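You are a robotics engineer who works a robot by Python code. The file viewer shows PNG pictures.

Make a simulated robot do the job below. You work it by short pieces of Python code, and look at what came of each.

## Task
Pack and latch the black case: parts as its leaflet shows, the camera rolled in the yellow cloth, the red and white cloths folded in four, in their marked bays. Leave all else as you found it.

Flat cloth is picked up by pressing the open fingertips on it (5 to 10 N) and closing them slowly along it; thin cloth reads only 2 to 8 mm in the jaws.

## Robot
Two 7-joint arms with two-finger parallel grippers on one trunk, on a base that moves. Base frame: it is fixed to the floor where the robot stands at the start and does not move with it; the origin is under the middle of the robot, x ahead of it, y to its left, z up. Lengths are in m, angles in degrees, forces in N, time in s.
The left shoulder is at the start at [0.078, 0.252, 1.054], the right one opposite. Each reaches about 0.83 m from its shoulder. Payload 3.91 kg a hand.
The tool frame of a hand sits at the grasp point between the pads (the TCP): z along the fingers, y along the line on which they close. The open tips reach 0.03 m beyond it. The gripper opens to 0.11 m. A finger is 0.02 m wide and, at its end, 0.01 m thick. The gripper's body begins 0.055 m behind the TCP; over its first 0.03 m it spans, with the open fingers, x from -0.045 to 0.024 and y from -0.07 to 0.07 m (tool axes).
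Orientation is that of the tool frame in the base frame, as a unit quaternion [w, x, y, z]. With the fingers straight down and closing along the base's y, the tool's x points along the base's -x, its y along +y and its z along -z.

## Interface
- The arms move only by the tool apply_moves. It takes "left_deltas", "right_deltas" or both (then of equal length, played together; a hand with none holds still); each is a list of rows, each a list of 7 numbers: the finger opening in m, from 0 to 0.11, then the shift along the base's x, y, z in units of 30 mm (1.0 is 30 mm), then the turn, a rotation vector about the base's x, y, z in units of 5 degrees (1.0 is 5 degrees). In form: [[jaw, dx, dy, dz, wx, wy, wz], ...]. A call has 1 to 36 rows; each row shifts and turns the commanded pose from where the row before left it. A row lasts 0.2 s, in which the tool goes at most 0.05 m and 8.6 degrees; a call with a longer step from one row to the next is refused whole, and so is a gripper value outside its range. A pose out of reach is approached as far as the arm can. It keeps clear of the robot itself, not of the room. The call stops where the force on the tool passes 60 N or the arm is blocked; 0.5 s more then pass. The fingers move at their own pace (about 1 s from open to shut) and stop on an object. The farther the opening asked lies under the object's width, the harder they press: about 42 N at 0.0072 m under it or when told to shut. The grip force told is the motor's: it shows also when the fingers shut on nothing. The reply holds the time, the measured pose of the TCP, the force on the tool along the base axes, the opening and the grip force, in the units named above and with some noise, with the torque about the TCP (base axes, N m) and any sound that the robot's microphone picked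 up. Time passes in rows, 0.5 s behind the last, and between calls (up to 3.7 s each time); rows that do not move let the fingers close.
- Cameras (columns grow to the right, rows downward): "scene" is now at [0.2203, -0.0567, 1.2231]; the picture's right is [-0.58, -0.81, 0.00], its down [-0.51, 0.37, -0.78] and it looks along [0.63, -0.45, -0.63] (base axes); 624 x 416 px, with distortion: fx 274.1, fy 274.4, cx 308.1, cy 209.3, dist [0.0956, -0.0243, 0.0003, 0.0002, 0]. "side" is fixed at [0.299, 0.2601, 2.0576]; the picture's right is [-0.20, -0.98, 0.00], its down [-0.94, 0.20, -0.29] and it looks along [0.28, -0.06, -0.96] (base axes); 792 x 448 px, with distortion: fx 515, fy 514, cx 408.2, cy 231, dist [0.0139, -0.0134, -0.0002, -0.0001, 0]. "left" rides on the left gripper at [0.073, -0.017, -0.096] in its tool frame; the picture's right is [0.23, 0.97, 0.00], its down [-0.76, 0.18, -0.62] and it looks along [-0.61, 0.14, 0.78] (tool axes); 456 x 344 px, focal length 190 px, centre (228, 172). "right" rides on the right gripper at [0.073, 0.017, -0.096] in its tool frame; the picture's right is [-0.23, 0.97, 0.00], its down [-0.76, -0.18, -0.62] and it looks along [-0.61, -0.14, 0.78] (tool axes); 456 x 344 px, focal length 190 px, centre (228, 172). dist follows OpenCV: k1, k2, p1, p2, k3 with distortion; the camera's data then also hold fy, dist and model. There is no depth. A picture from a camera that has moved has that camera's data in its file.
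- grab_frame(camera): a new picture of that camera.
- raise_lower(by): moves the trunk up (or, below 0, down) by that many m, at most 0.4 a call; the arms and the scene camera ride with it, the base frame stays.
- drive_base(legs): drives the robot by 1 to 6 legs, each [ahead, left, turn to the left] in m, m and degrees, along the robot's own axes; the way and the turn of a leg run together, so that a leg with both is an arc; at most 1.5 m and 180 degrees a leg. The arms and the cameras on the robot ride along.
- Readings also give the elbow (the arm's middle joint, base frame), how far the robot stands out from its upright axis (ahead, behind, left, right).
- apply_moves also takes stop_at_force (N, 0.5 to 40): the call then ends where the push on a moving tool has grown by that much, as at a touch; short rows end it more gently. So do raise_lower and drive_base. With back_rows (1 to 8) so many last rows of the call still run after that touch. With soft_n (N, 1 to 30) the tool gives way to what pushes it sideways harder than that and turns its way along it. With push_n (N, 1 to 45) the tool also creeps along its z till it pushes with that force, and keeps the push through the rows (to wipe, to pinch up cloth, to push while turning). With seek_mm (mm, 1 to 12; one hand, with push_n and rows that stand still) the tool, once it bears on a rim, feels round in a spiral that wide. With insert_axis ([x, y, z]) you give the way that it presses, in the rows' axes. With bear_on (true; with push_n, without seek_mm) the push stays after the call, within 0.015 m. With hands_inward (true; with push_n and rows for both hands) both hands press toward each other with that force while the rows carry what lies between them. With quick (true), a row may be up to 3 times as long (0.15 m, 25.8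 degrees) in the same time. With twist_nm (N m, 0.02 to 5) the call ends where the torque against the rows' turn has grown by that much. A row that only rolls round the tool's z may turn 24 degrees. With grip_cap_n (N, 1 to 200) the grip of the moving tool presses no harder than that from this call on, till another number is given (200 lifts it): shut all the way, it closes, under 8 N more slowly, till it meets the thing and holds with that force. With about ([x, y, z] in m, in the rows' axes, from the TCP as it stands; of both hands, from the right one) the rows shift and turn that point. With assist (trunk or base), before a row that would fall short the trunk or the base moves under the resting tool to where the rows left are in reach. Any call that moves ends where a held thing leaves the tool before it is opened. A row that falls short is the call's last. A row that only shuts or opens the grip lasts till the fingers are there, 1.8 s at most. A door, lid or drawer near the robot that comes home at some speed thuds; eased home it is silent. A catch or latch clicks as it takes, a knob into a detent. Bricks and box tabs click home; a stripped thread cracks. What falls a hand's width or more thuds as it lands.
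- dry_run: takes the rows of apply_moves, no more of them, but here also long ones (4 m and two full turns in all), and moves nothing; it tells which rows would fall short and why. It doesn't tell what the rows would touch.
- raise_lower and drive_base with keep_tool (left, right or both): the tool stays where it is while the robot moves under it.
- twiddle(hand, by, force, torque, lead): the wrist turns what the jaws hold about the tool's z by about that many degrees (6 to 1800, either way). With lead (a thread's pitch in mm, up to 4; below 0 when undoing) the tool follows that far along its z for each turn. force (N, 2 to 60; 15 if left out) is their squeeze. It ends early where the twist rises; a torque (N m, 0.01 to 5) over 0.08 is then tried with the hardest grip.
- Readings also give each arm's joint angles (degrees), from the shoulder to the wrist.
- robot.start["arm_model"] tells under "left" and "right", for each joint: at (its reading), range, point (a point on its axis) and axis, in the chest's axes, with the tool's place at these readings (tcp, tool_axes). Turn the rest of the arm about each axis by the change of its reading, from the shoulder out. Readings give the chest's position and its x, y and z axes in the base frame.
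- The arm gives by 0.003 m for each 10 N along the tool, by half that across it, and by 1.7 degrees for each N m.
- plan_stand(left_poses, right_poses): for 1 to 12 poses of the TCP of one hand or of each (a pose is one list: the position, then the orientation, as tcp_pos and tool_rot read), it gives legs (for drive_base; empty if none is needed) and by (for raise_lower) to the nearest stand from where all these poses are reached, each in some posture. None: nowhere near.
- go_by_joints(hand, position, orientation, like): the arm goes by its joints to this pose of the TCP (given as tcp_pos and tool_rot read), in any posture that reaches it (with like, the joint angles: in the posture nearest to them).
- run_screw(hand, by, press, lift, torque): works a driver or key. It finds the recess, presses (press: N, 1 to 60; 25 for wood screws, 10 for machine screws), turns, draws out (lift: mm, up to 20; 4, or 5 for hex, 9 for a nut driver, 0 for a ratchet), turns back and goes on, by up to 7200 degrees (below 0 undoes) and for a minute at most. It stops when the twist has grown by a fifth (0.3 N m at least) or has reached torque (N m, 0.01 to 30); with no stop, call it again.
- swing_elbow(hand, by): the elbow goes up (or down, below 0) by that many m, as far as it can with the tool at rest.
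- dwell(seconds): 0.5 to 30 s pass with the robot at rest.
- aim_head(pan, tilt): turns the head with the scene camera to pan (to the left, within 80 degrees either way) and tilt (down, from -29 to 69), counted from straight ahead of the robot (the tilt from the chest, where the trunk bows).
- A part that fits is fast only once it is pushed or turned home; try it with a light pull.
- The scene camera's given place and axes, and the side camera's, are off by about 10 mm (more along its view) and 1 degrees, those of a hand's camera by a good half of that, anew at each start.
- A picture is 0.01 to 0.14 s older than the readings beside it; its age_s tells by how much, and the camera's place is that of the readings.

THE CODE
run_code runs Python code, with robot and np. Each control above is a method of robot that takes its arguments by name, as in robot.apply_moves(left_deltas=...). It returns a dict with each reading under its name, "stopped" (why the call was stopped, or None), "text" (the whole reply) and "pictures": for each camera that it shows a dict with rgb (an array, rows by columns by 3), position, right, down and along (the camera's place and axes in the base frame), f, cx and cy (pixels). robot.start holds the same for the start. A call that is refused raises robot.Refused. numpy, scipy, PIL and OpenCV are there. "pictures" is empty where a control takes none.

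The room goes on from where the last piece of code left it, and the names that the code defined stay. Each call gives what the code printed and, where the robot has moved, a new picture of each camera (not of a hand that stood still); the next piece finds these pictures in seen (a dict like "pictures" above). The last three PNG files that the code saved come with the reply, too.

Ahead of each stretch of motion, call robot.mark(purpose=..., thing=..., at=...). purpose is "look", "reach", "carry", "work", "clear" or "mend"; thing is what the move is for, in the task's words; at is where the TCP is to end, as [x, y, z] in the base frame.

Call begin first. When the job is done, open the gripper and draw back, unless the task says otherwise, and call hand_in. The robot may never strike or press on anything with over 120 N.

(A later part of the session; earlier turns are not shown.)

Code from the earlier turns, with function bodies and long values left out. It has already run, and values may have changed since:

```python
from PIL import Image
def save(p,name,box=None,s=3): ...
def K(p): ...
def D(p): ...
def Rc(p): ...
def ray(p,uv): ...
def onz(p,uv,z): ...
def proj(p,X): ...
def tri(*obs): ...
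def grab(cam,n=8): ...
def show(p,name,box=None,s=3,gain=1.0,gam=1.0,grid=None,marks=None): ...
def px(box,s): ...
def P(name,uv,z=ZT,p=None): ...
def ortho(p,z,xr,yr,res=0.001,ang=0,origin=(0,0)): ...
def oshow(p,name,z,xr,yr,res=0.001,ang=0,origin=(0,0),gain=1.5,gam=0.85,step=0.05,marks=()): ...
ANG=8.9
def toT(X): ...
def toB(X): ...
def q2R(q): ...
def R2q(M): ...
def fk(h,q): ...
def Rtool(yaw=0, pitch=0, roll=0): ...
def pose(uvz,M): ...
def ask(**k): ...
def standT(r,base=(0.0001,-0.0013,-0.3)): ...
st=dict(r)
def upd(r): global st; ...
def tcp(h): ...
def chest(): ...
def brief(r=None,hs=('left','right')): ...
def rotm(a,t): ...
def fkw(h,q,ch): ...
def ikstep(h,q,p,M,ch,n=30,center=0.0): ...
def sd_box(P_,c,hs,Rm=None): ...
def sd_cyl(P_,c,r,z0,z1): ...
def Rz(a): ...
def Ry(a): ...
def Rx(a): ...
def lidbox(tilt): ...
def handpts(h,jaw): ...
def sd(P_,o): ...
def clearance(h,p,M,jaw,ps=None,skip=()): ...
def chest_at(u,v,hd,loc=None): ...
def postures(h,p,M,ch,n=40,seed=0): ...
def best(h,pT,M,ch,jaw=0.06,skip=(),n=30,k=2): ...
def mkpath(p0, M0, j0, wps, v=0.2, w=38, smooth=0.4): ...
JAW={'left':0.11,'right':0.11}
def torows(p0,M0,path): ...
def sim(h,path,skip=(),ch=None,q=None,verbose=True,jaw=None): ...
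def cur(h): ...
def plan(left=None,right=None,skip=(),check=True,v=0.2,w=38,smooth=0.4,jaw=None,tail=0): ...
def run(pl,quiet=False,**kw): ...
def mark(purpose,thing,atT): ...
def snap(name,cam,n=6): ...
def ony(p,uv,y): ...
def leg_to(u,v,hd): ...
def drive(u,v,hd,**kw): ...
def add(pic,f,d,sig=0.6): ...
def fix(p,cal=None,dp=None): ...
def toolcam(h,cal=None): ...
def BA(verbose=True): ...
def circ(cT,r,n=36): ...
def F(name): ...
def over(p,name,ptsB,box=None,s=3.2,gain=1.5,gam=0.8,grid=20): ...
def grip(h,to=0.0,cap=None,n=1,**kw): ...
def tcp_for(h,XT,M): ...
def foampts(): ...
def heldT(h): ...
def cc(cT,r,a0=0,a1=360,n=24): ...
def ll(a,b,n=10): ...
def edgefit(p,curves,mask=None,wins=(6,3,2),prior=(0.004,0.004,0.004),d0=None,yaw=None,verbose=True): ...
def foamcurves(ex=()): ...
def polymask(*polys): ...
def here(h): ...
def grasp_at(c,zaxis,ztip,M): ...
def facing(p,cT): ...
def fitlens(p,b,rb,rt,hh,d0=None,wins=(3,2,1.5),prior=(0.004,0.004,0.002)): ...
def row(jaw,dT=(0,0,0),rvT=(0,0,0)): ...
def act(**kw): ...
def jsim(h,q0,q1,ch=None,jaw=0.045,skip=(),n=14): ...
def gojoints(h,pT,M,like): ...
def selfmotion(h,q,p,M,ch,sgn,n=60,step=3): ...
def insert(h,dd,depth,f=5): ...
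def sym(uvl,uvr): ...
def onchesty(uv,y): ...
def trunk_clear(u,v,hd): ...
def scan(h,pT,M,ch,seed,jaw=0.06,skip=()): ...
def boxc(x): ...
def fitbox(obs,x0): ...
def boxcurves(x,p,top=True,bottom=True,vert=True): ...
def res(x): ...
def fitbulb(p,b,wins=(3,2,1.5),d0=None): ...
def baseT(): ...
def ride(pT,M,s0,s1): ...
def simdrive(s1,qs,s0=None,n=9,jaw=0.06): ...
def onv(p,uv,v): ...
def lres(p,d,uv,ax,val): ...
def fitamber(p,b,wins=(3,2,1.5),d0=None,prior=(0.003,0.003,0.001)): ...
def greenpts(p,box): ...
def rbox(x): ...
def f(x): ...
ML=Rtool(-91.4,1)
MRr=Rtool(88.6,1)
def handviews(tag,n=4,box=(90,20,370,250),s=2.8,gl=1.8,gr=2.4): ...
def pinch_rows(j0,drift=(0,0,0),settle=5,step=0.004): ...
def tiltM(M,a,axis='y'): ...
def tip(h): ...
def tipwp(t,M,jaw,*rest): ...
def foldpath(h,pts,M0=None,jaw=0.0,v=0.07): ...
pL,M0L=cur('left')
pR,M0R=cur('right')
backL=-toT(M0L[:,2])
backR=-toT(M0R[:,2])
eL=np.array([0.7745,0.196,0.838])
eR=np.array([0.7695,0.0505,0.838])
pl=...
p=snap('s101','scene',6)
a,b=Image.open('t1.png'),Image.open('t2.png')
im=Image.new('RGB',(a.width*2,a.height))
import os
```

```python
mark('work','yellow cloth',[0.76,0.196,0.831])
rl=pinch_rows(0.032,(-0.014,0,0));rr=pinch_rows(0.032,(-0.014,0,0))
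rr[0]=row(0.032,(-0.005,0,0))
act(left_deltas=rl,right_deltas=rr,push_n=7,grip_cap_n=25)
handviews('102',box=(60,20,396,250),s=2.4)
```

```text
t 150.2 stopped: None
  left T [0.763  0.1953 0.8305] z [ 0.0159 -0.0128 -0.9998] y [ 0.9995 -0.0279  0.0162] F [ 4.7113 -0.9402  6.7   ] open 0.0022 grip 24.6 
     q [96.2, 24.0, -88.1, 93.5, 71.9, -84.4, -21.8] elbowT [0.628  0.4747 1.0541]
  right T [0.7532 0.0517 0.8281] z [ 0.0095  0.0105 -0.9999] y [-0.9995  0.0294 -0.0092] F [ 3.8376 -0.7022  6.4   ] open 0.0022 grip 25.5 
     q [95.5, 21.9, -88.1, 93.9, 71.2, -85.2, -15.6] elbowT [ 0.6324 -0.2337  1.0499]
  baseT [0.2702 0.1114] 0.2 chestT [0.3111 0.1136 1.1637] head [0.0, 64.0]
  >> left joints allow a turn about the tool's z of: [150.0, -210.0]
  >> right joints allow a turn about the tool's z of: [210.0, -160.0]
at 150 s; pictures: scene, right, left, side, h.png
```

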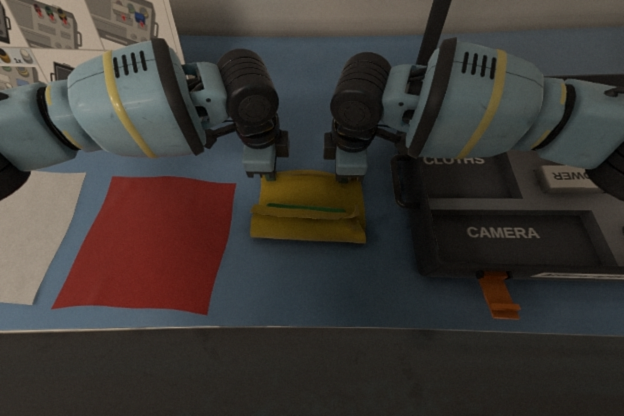

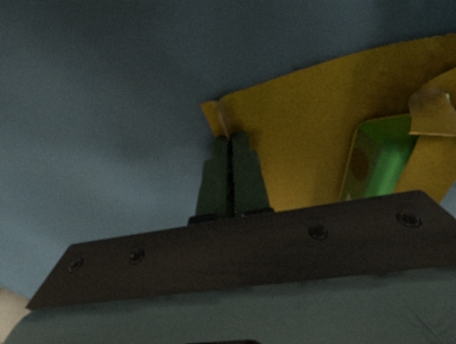

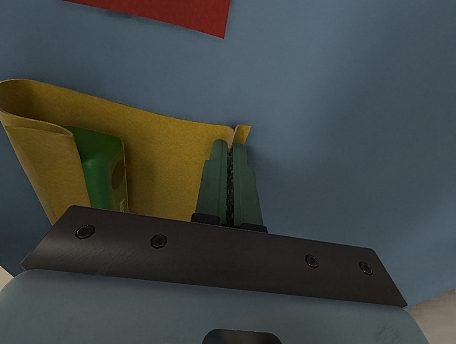

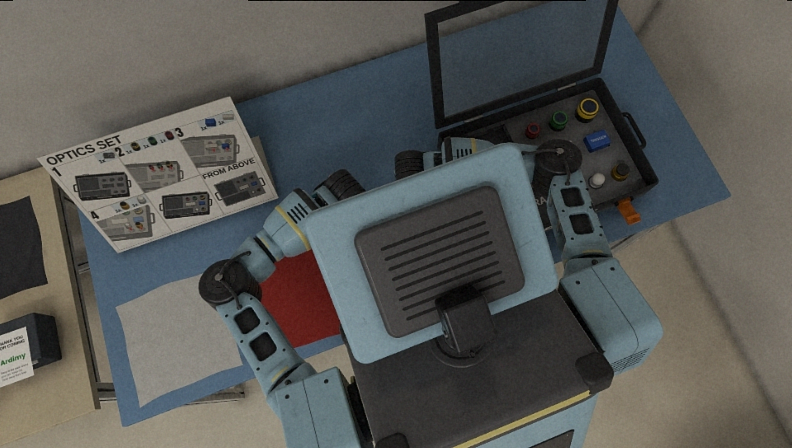

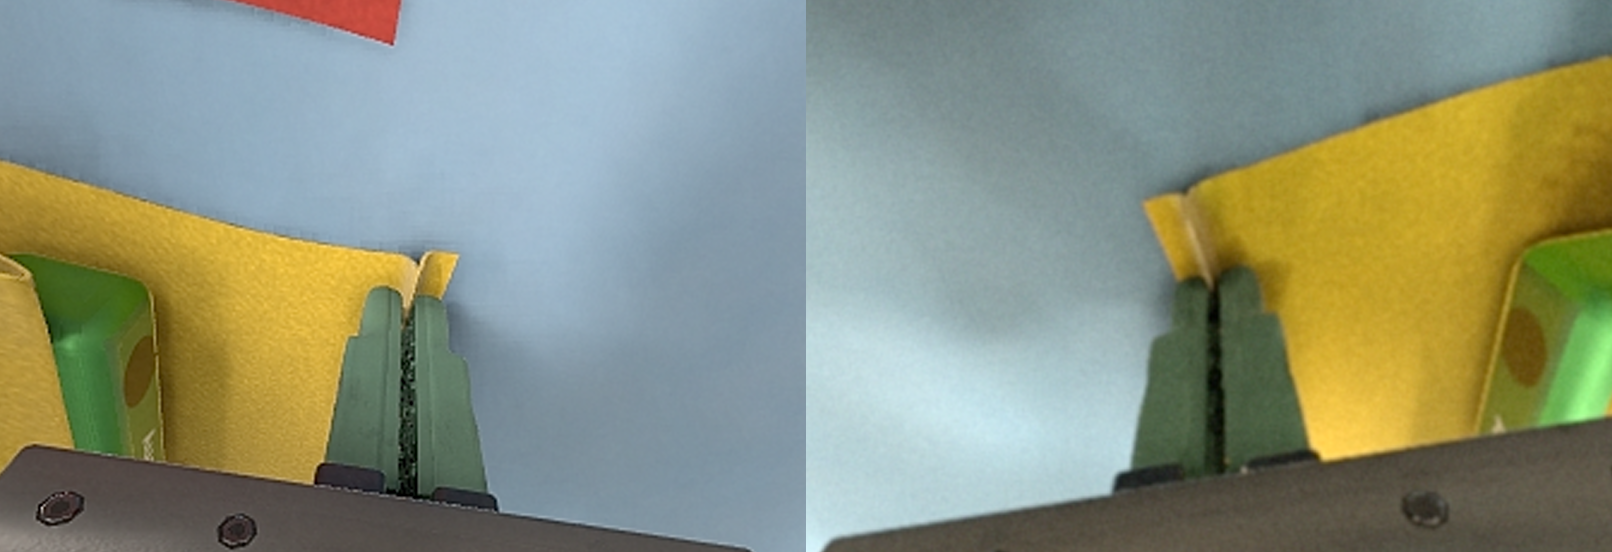

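```python
def wrap2(h,uf,r,M0,aend=168,tl=-22):
    t0=tip(h);w=[]
    for a,t in((25,0),(55,-3),(85,-8)):
        w.append(tipwp([uf+(r-0.002)*np.cos(np.radians(a)),t0[1],0.800+(r-0.002)*np.sin(np.radians(a))],tiltM(M0,t),0.0,0.07))
    r2=r-0.031
    for a,t in((115,-13),(142,-18),(aend,tl)):
        w.append(tipwp([uf-0.003+r2*np.cos(np.radians(a)),t0[1],0.834+r2*np.sin(np.radians(a))],tiltM(M0,t),0.0,0.06))
    return w
wl=wrap2('left',0.684,0.0795,ML,163);wr=wrap2('right',0.667,0.0865,MRr,167)
for a,b in zip(wl,wr):print(np.round(a[0]+0.03*toT(a[1][:,2]),4),np.round(b[0]+0.03*toT(b[1][:,2]),4))
pl=plan(left=wl,right=wr,skip=('cam','table'))
```

```text
[0.7542 0.1949 0.8328] [0.7436 0.052  0.8357]
[0.7285 0.1949 0.8635] [0.7155 0.052  0.8692]
[0.6908 0.1949 0.8772] [0.6744 0.052  0.8842]
[0.6605 0.1949 0.878 ] [0.6405 0.052  0.8843]
[0.6428 0.1949 0.8639] [0.6203 0.052  0.8682]
[0.6346 0.1949 0.8482] [0.6099 0.052  0.8465]
left rows 19 ikerr 0.0000 margin 8 q [ 102.   28. -101.  136.   49.  -93.   18.] elbow [0.63 0.5  1.08] 
   clear [(0.131, 'leaf', 'fore', 0), (0.185, 'hL', 'hand', 0), (0.208, 'leaf', 'upper', 15), (0.219, 'wL', 'hand', 0), (0.223, 'wB', 'hand', 0)]
right rows 19 ikerr 0.0000 margin 7 q [ 103.   22. -104.  137.   49.  -95.   28.] elbow [ 0.64 -0.24  1.08] 
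   clear [(0.039, 'wL', 'hand', 0), (0.045, 'hL', 'hand', 0), (0.065, 'wF', 'hand', 18), (0.073, 'hL', 'finger', 3), (0.084, 'foam', 'hand', 0)]
dry: every row is in reach
at 150 s; pictures: scene, side
```

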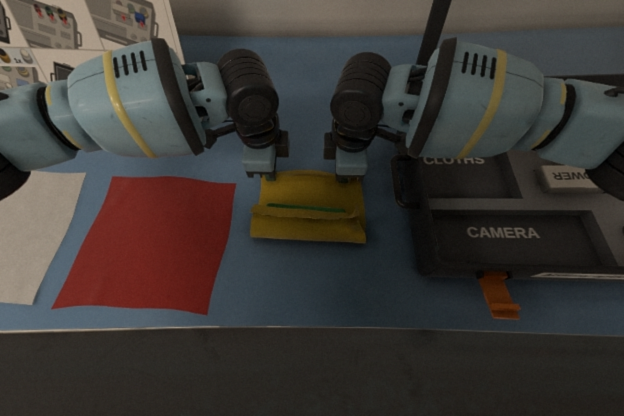

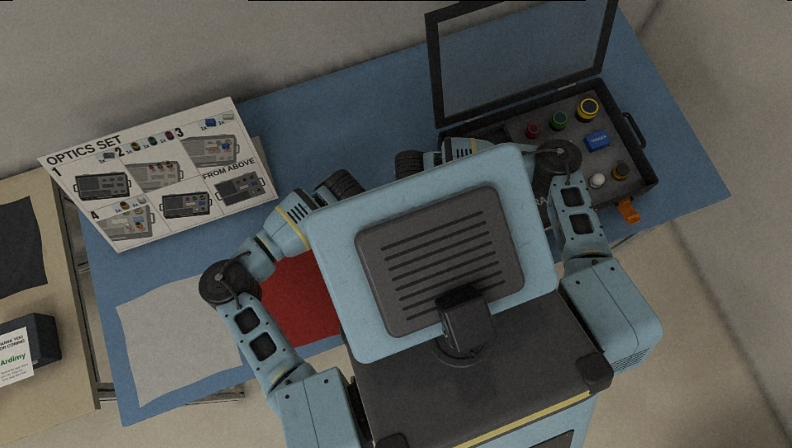

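```python
wl=wrap2('left',0.684,0.0795,ML,164,-20);wr=wrap2('right',0.667,0.0865,MRr,168,-20)
wl=[(w[0]+[0,-0.0012*min(1,(i+1)/4),0],)+w[1:] for i,w in enumerate(wl)]
wr=[(w[0]+[0,0.0012*min(1,(i+1)/4),0],)+w[1:] for i,w in enumerate(wr)]
mark('work','camera rolled in the yellow cloth',wl[-1][0])
run(plan(left=wl,right=wr,check=False))
p=snap('s103','scene',6)
show(p,'a.png',(200,130,420,310),5,gain=1.5,gam=0.85)
handviews('103',box=(60,20,396,250),s=2.4)
print(tip('left'),tip('right'))
```

```text
t 154.3 stopped: None
  left T [0.622  0.195  0.8715] z [ 0.3288 -0.018  -0.9442] y [ 0.9441 -0.0188  0.3291] F [-0.0155 -0.0988 -0.1   ] open 0.0022 grip 25.0 
     q [96.0, 29.0, -94.9, 134.6, 49.3, -95.7, 13.2] elbowT [0.6161 0.5017 1.0532]
  right T [0.5979 0.0524 0.8705] z [ 0.3347  0.0206 -0.9421] y [-0.9422  0.0254 -0.3342] F [ 0.9415 -0.4511 -0.3   ] open 0.0022 grip 25.7 
     q [95.3, 24.1, -96.6, 136.1, 48.3, -99.2, 21.9] elbowT [ 0.6264 -0.2459  1.0451]
  baseT [0.2702 0.1114] 0.2 chestT [0.3113 0.1138 1.1633] head [0.0, 64.0]
  >> left joints allow a turn about the tool's z of: [230.0, -180.0]
  >> right joints allow a turn about the tool's z of: [170.0, -230.0]
[0.6318 0.1945 0.8432] [0.608  0.053  0.8422]
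at 154 s; pictures: scene, right, left, side, a.png, h.png
```

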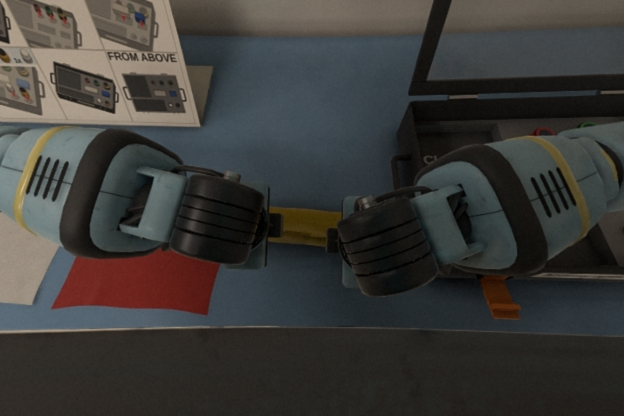

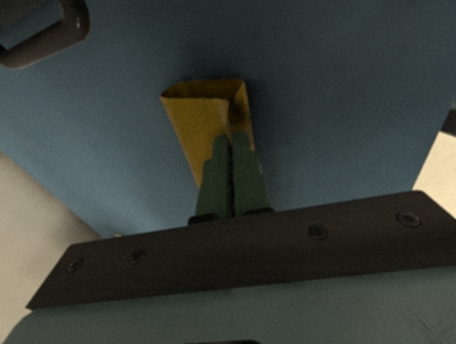

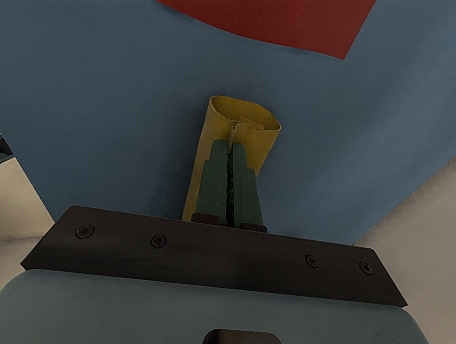

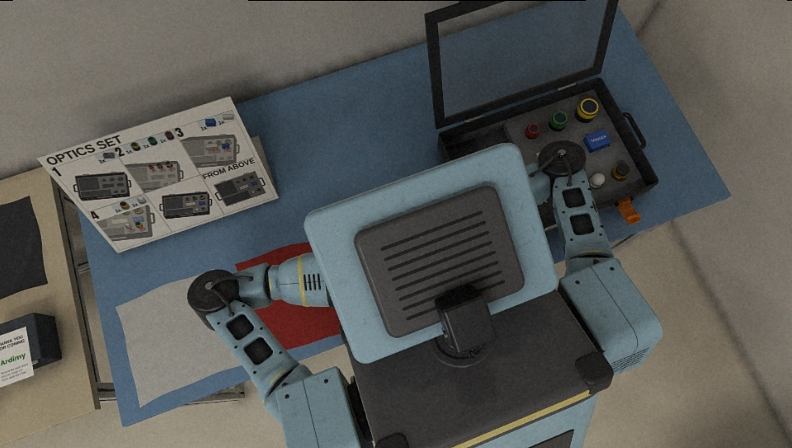

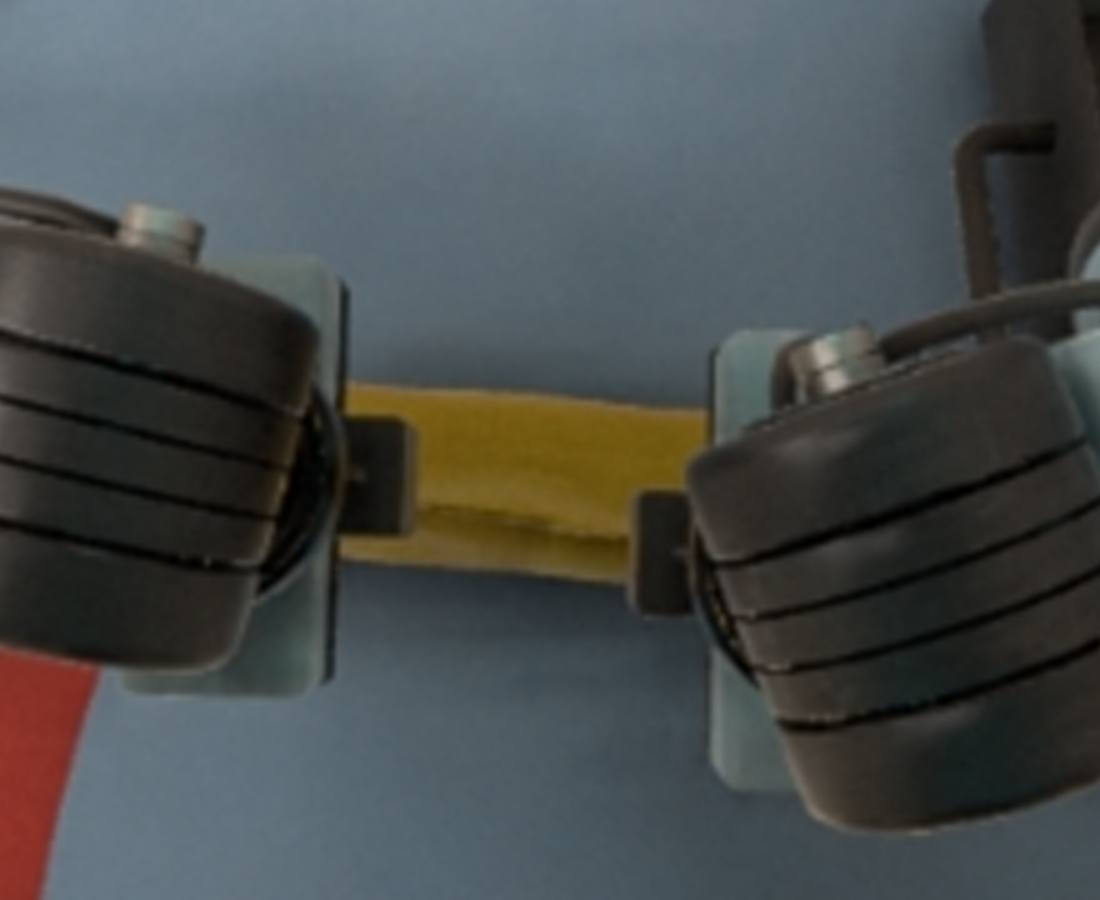

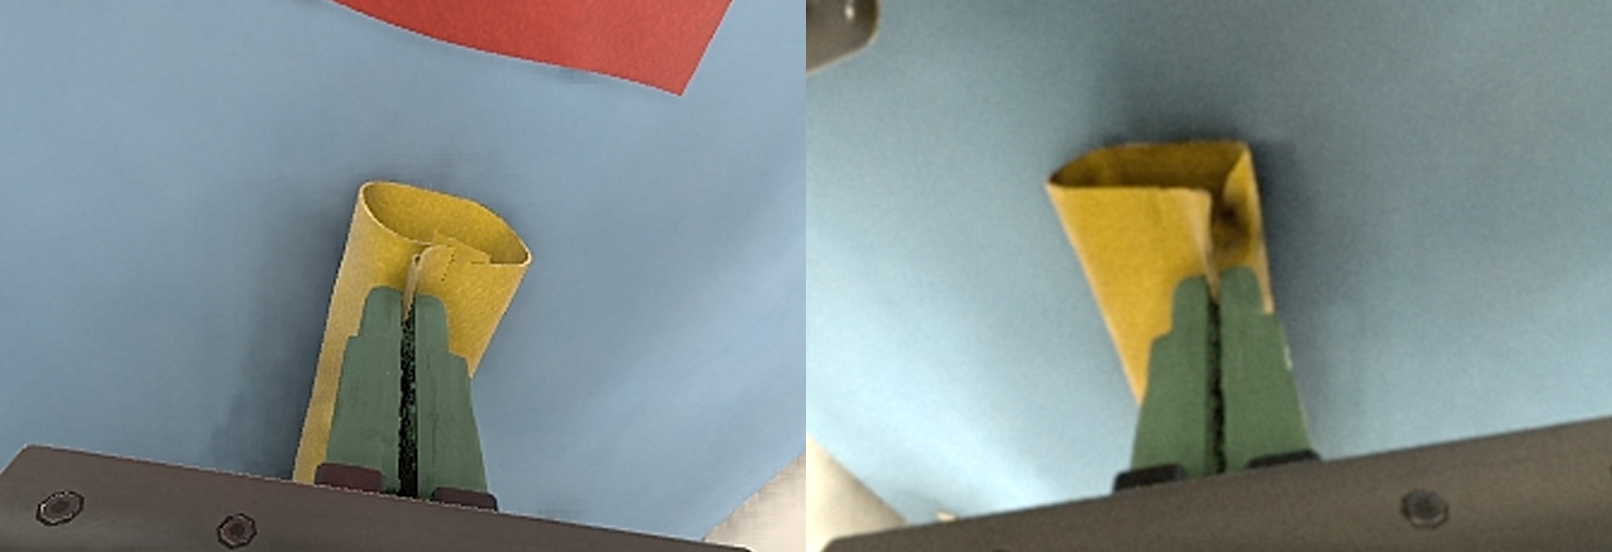

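```python
oshow(F('s103'),'a.png',0.83,(0.58,0.72),(0.04,0.2),0.0002,ANG,step=0.02)
l=snap('l103','left',8);show(l,'t1.png',(190,80,300,190),8,gain=1.8,gam=0.8,grid=10)
r_=snap('r103','right',8);show(r_,'t2.png',(150,65,260,175),8,gain=2.6,gam=0.8,grid=10)
dwell=robot.dwell
```

```text
at 154 s; pictures: a.png, t1.png, t2.png
```

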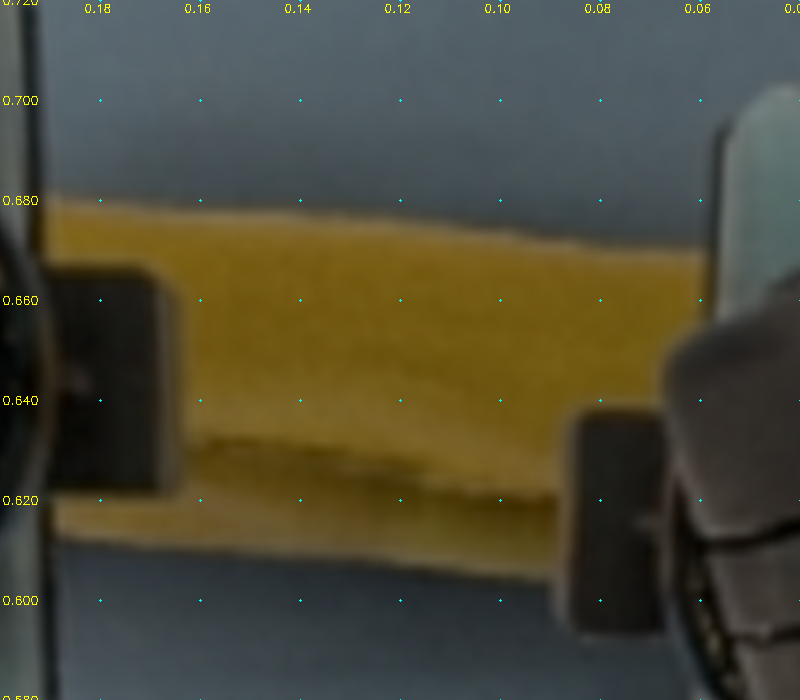

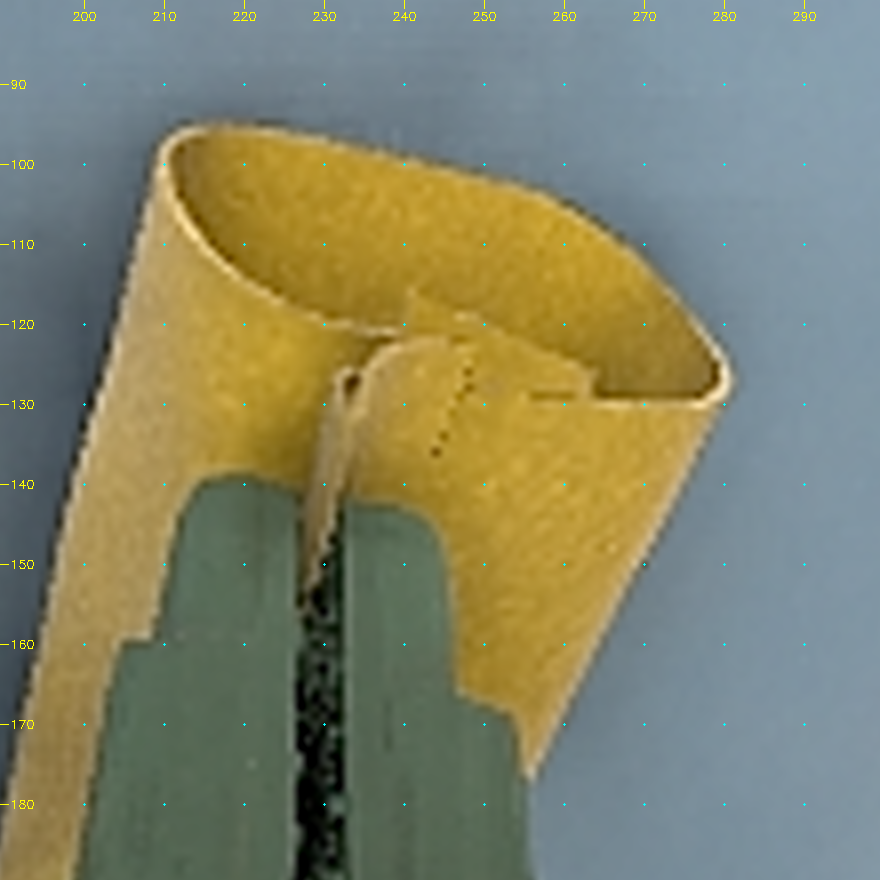

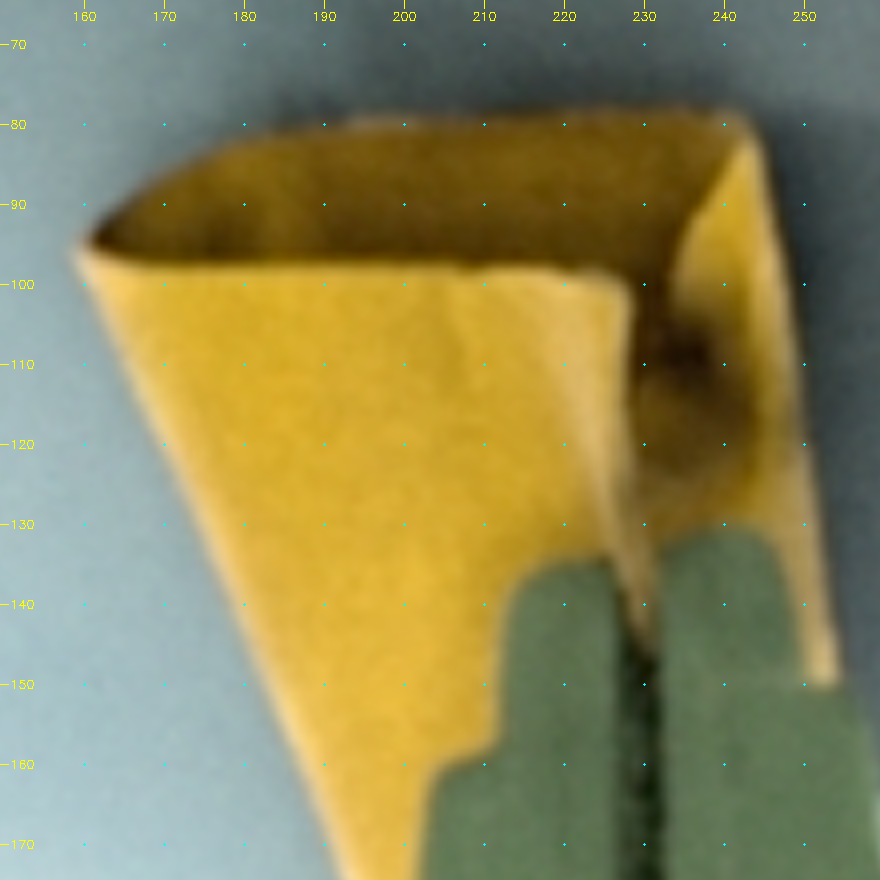

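```python
tl,tr=tip('left'),tip('right')
JAW['left']=JAW['right']=0.016
MB=Rtool(85.0,1)
gB=np.array([0.647,0.127,0.838])
def relwp():
    wl=[tipwp(tl+[-0.018,0,-0.001],tiltM(ML,-10),0.018,0.05),(np.array([0.61,0.235,0.915]),ML,0.03),(np.array([0.62,0.36,0.94]),ML,0.032)]
    wr=[tipwp(tr+[-0.018,0,-0.001],tiltM(MRr,-10),0.018,0.05),(np.array([0.60,0.062,0.915]),MRr,0.05),(gB+[0,0,0.06],MB,0.085,0.1)]
    return wl,wr
wl,wr=relwp()
pl=plan(left=wl,right=wr,skip=('cam',))
```

```text
left rows 9 ikerr 0.0000 margin 7 q [105.  63. -84. 137.  85. -90. -18.] elbow [0.5  0.65 1.13] 
   clear [(0.041, 'table', 'finger', 0), (0.194, 'leaf', 'hand', 7), (0.2, 'hL', 'hand', 0), (0.212, 'leaf', 'upper', 0), (0.223, 'wF', 'hand', 0)]
right rows 9 ikerr 0.0000 margin 8 q [103.  13. -89. 110.  78. -91.  12.] elbow [ 0.65 -0.18  1.08] 
   clear [(0.04, 'table', 'finger', 0), (0.064, 'wF', 'hand', 0), (0.064, 'wL', 'hand', 0), (0.091, 'hL', 'finger', 0), (0.139, 'hL', 'hand', 7)]
dry: every row is in reach
at 154 s; pictures: scene, side
```

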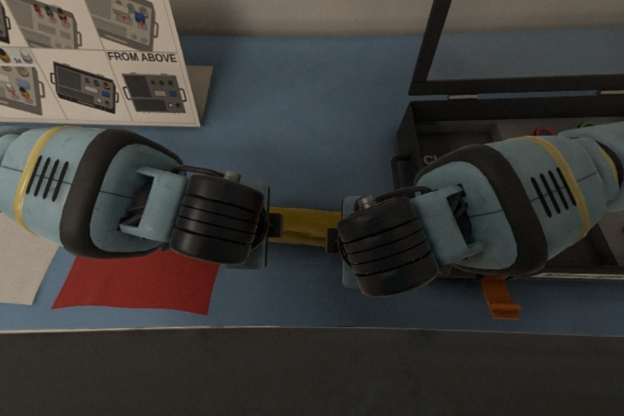

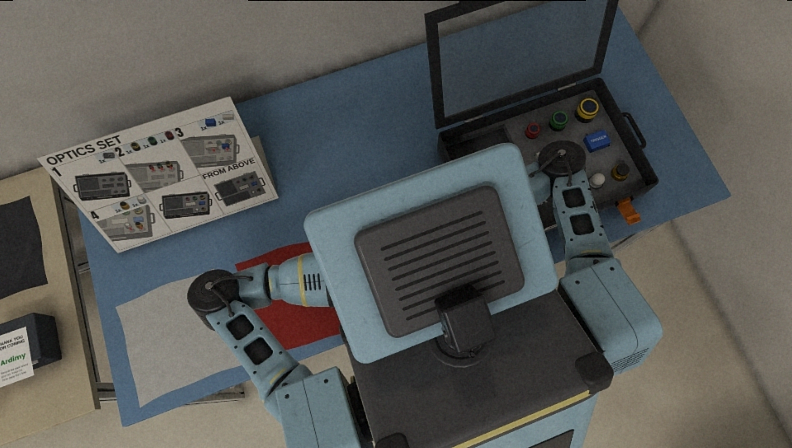

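```python
mark('clear','yellow cloth',here('left'))
act(left_deltas=[row(0.016)],right_deltas=[row(0.016)])
mark('reach','camera rolled in the yellow cloth',gB+[0,0,0.06])
wl,wr=relwp();wl[-1]=(np.array([0.66,0.34,0.93]),ML,0.032)
run(plan(left=wl,right=wr,check=False))
p=snap('s104','scene',6)
show(p,'a.png',(200,130,420,310),5,gain=1.5,gam=0.85)
handviews('104',box=(40,0,416,250),s=2.2)
```

```text
t 159.5 stopped: None
  left T [0.622  0.195  0.8716] z [ 0.3288 -0.018  -0.9442] y [ 0.9441 -0.0188  0.3291] F [ 0.0833 -0.1143 -0.1   ] open 0.0163 grip 0.0 
     q [96.0, 29.0, -94.9, 134.6, 49.3, -95.7, 13.2] elbowT [0.6161 0.5017 1.0532]
  right T [0.5978 0.0524 0.8705] z [ 0.3347  0.0206 -0.9421] y [-0.9422  0.0254 -0.3342] F [ 0.2809 -0.1452 -0.2   ] open 0.0162 grip 0.0 
     q [95.3, 24.1, -96.5, 136.1, 48.3, -99.2, 21.9] elbowT [ 0.6264 -0.2459  1.0451]
  baseT [0.2702 0.1114] 0.2 chestT [0.3113 0.1138 1.1633] head [0.0, 64.0]
  >> left joints allow a turn about the tool's z of: [230.0, -180.0]
  >> right joints allow a turn about the tool's z of: [170.0, -230.0]
t 161.8 stopped: None
  left T [0.6604 0.3402 0.9298] z [ 0.0054 -0.0189 -0.9998] y [ 0.9996 -0.028   0.0059] F [-0.0988  0.0155 -0.3   ] open 0.0314 grip 0.0 
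     q [101.6, 56.0, -81.6, 128.5, 82.4, -91.3, -20.0] elbowT [0.5343 0.6259 1.111 ]
  right T [0.6466 0.1271 0.8973] z [ 0.0017  0.014  -0.9999] y [-0.9967  0.0817 -0.0005] F [-0.0679  0.2131 -0.1   ] open 0.0835 grip 0.1 
     q [98.2, 13.0, -85.4, 110.0, 74.7, -95.4, 10.4] elbowT [ 0.6482 -0.1835  1.0621]
  baseT [0.2702 0.1114] 0.2 chestT [0.3112 0.1137 1.1635] head [0.0, 64.0]
  >> left joints allow a turn about the tool's z of: [150.0, -190.0]
  >> right joints allow a turn about the tool's z of: [170.0, -180.0]
at 162 s; pictures: scene, right, left, side, a.png, h.png
```

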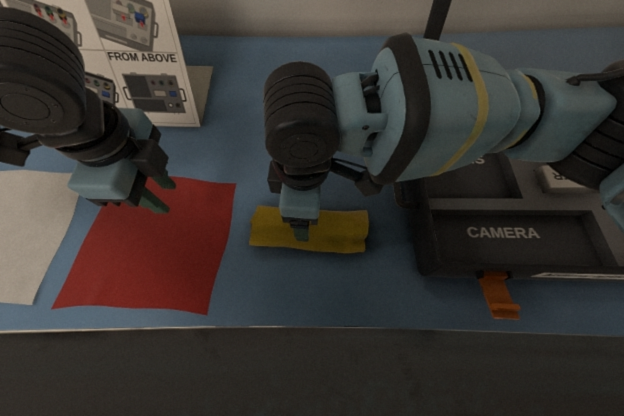

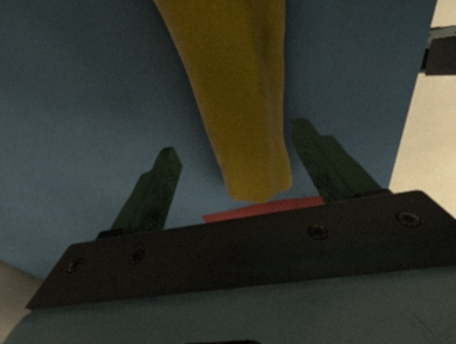

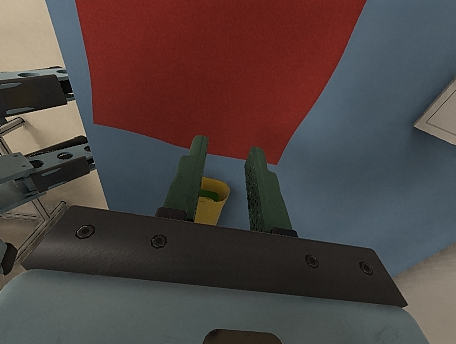

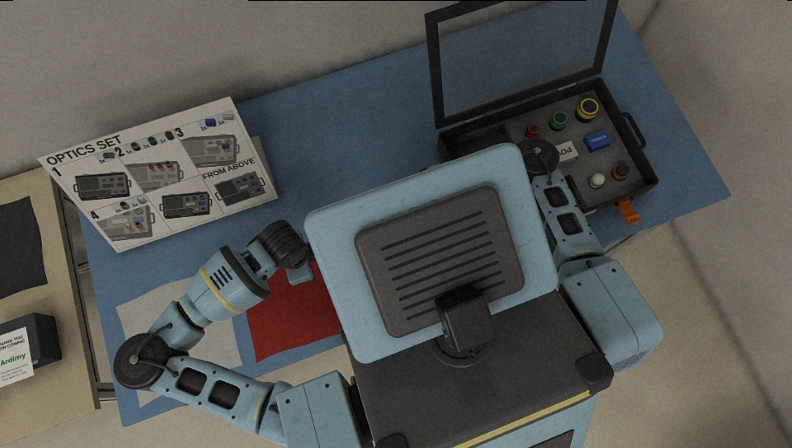

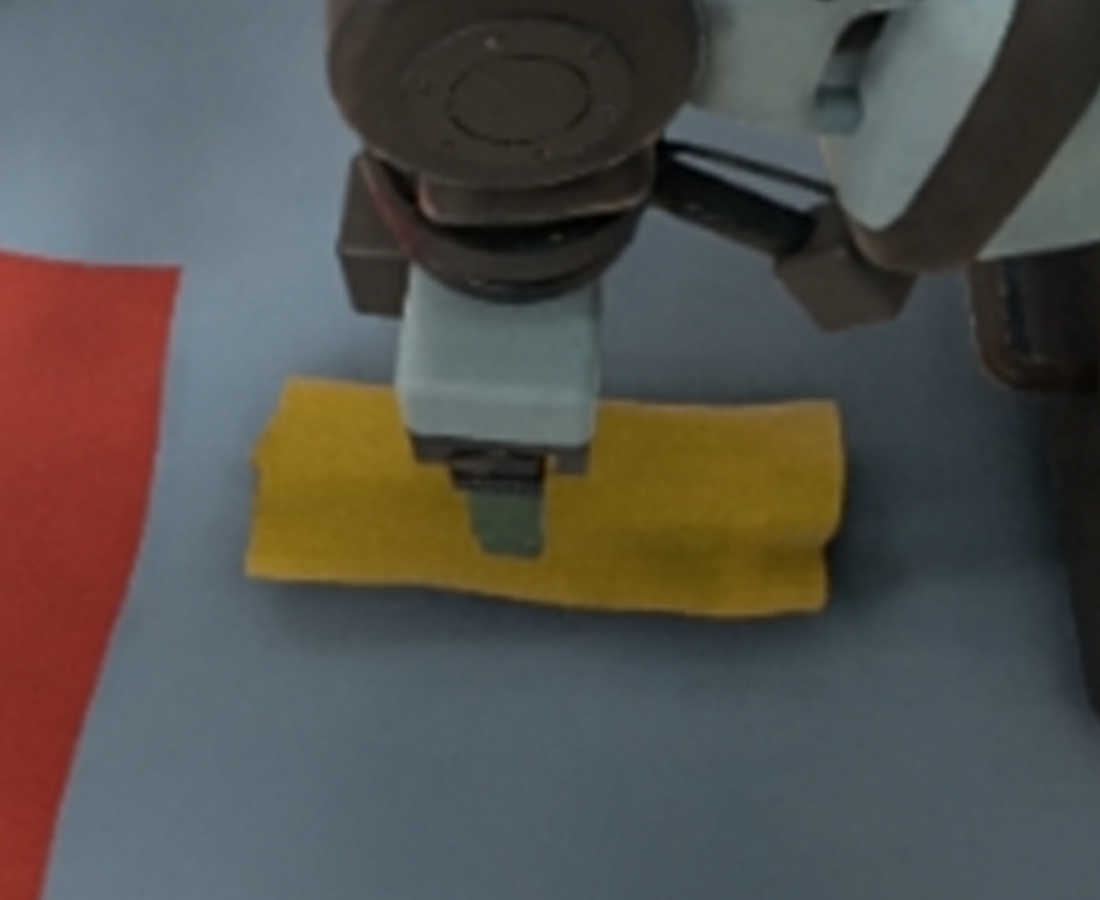

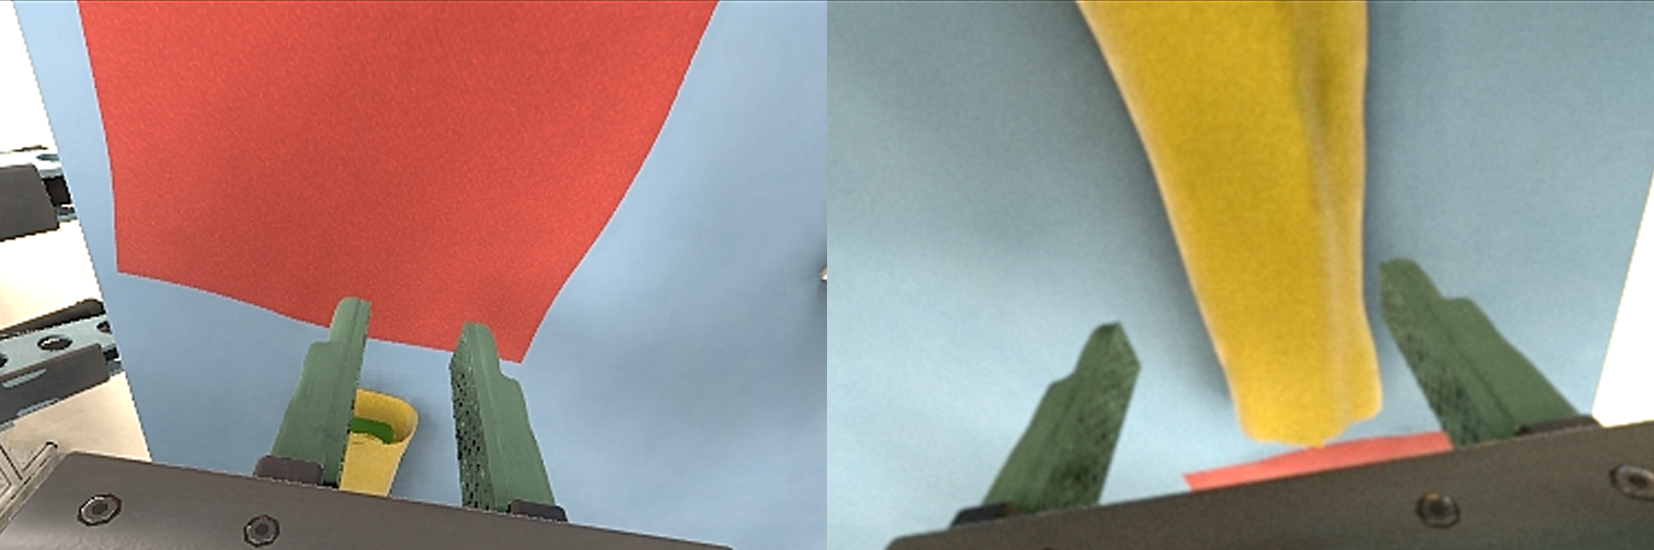

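```python
oshow(F('s104'),'t1.png',0.83,(0.56,0.72),(-0.02,0.26),0.0004,ANG,step=0.02,marks=[here('right')[:2]])
oshow(F('r104'),'t2.png',0.83,(0.56,0.72),(-0.02,0.26),0.0004,ANG,step=0.02,gain=2.4,marks=[here('right')[:2]])
a,b=Image.open('t1.png'),Image.open('t2.png');im=Image.new('RGB',(a.width,a.height*2));im.paste(a,(0,0));im.paste(b,(0,a.height));im.save('h.png')
oshow(F('s104'),'a.png',0.833,(0.50,0.90),(-0.45,-0.02),0.0005,ANG,step=0.02,gain=2.5)
os.remove('t1.png');os.remove('t2.png')
for uv in [(250,243),(280,246),(313,251),(345,253),(365,251)]:
    print(uv,np.round(toT(onz(F('s104'),uv,0.81)),4),np.round(toT(onz(F('s104'),uv,0.82)),4))
```

```text
(250, 243) [0.616  0.2233 0.81  ] [0.6128 0.221  0.82  ]
(280, 246) [0.6105 0.169  0.81  ] [0.6073 0.1678 0.82  ]
(313, 251) [0.6015 0.1096 0.81  ] [0.5985 0.1097 0.82  ]
(345, 253) [0.5983 0.0529 0.81  ] [0.5954 0.0542 0.82  ]
(365, 251) [0.6023 0.0175 0.81  ] [0.5993 0.0195 0.82  ]
at 162 s; pictures: h.png, a.png
```

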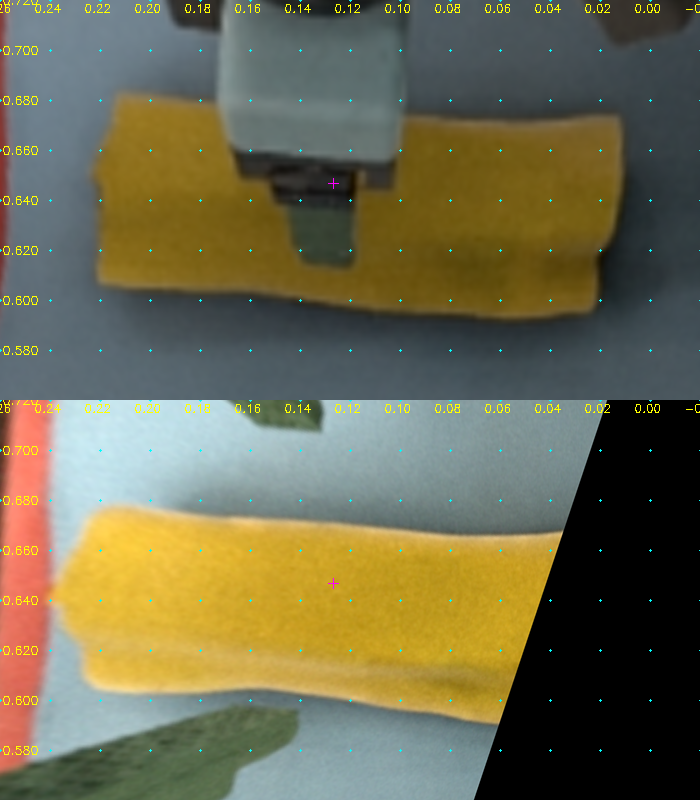

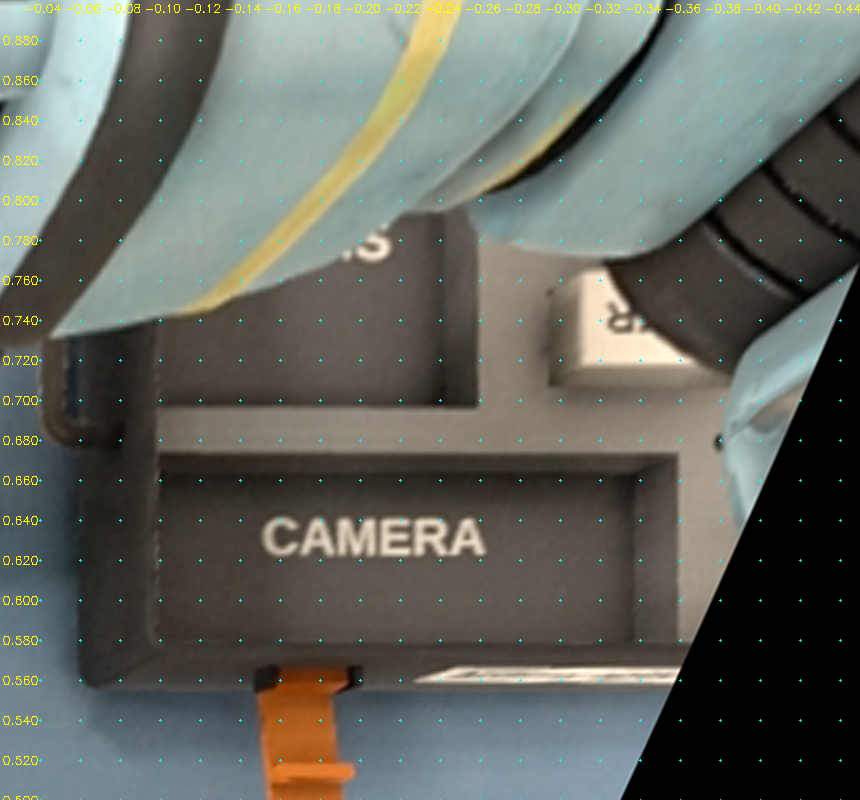

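```python
gB=np.array([0.646,0.1265,0.837])
mark('reach','camera rolled in the yellow cloth',gB)
run(plan(right=[(gB+[0,0,0.04],MB,0.104,0.05,0.5),(gB,MB,0.104,0.07)],check=False),quiet=True)
print(st['right_force'] if 'right_force' in st else [k for k in st.keys()])
grip('right',0.0,cap=25)
r_=snap('r105','right',4);show(r_,'a.png',(60,0,400,250),3,gain=2.4,gam=0.8)
```

```text
['stopped', 'text', 'clock', 'left_tcp_pos', 'left_tool_rot', 'left_ft_force', 'left_ft_torque', 'left_opening', 'left_grip_force', 'left_joint angles', 'left_elbow', 'right_tcp_pos', 'right_tool_rot', 'right_ft_force', 'right_ft_torque', 'right_opening', 'right_grip_force', 'right_joint angles', 'right_elbow', 'trunk travel left (down, up)', 'robot x, y, heading', 'stands out', 'chest position', 'chest axes', 'head pan, tilt', 'cut short', 'pictures', "left joints allow a turn about the tool's z of", 'left_mean force', 'right_mean force', 'stopped in row 10 (left hand)', "right joints allow a turn about the tool's z of", 'stopped in row 11 (right hand)', 'stopped in row 5 (right hand)', 'stopped in row 9 (right hand)', 'stopped in row 9 (left hand)', 'stopped in row 6 (left hand)']
t 166.2 stopped: None
  right T [0.6455 0.1262 0.8365] z [-0.0011  0.0144 -0.9999] y [-0.9968  0.0802  0.0023] F [-0.738  -0.1881 -0.2   ] open 0.0451 grip 24.1 
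     q [92.9, 13.4, -90.0, 107.0, 67.9, -90.5, 8.1] elbowT [ 0.6371 -0.1847  1.031 ]
  baseT [0.2702 0.1114] 0.2 chestT [0.3112 0.1138 1.1635] head [0.0, 64.0]
  >> right joints allow a turn about the tool's z of: [180.0, -180.0]
at 166 s; pictures: scene, right, side, a.png
```

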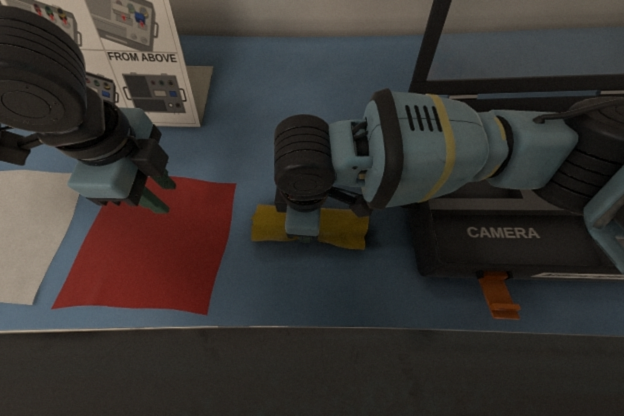

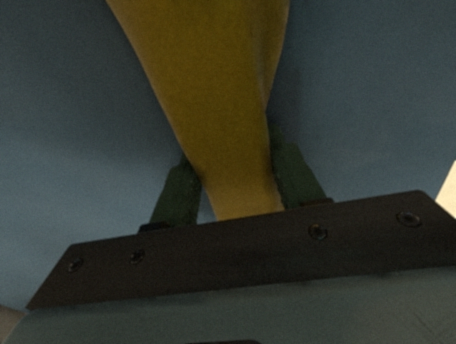

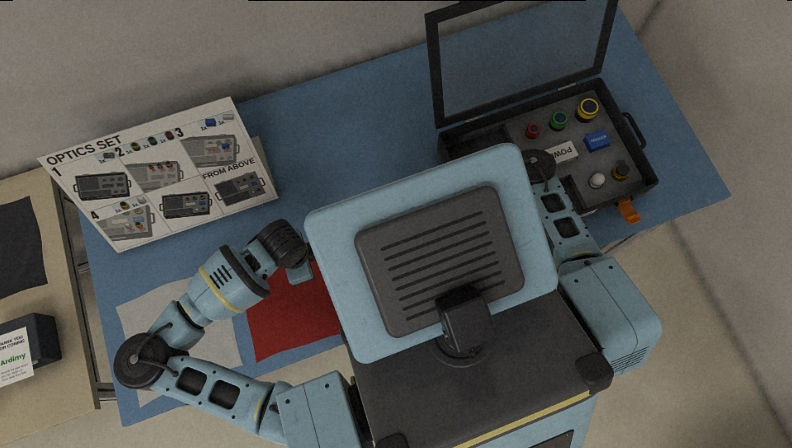

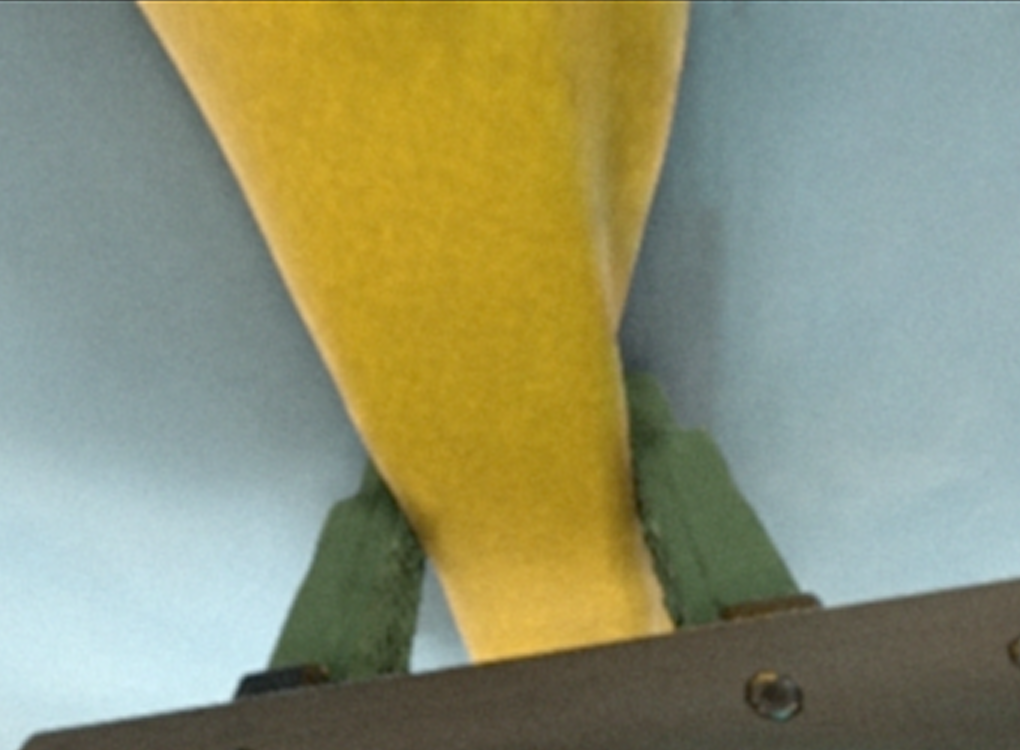

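```python
MC=Rtool(90,0.8)
pC=np.array([0.628,-0.217,0.851])
JAW['right']=0.0
wr=[(gB+[0,0,0.04],MB,0.0,0.08),(np.array([0.644,0.07,0.965]),MB,0.0,0.15),(pC+[0.004,0.03,0.112],MC,0.0,0.18),(pC+[0.002,0,0.075],MC,0.0,0.08)]
pl=plan(right=wr,skip=('cam',),jaw=0.045)
```

```text
right rows 19 ikerr 0.0000 margin 10 q [103.  77. -85. 133.  84. -86. -34.] elbow [ 0.43 -0.46  1.14] 
   clear [(0.013, 'table', 'finger', 0), (0.028, 'wF', 'finger', 18), (0.05, 'wL', 'finger', 10), (0.058, 'latchL', 'finger', 18), (0.063, 'foam', 'finger', 18)]
dry: every row is in reach
at 166 s; pictures: scene, side
```

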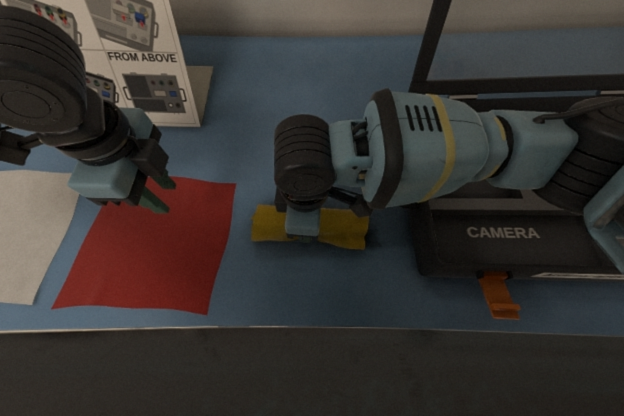

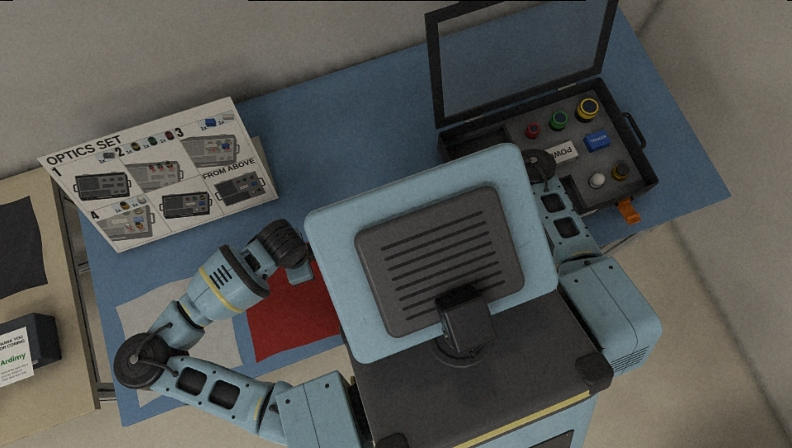

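```python
mark('carry','camera rolled in the yellow cloth',pC)
run(pl)
p=snap('s106','scene',6)
show(p,'a.png',(400,140,624,330),4.5,gain=2,gam=0.85)
r_=snap('r106','right',6);show(r_,'b.png',(40,0,420,250),2.8,gain=2.6,gam=0.8)
```

```text
t 170.5 stopped: None
  right T [ 0.63   -0.2178  0.9255] z [ 0.0011  0.0141 -0.9999] y [-1.     -0.0019 -0.0011] F [-0.0155 -0.0988 -3.4   ] open 0.0451 grip 23.3 
     q [93.7, 77.1, -74.6, 132.7, 83.3, -88.5, -34.8] elbowT [ 0.4297 -0.4561  1.1241]
  baseT [0.2702 0.1114] 0.2 chestT [0.3119 0.1138 1.1623] head [0.0, 64.0]
  >> right joints allow a turn about the tool's z of: [200.0, -130.0]
at 170 s; pictures: scene, right, side, a.png, b.png
```

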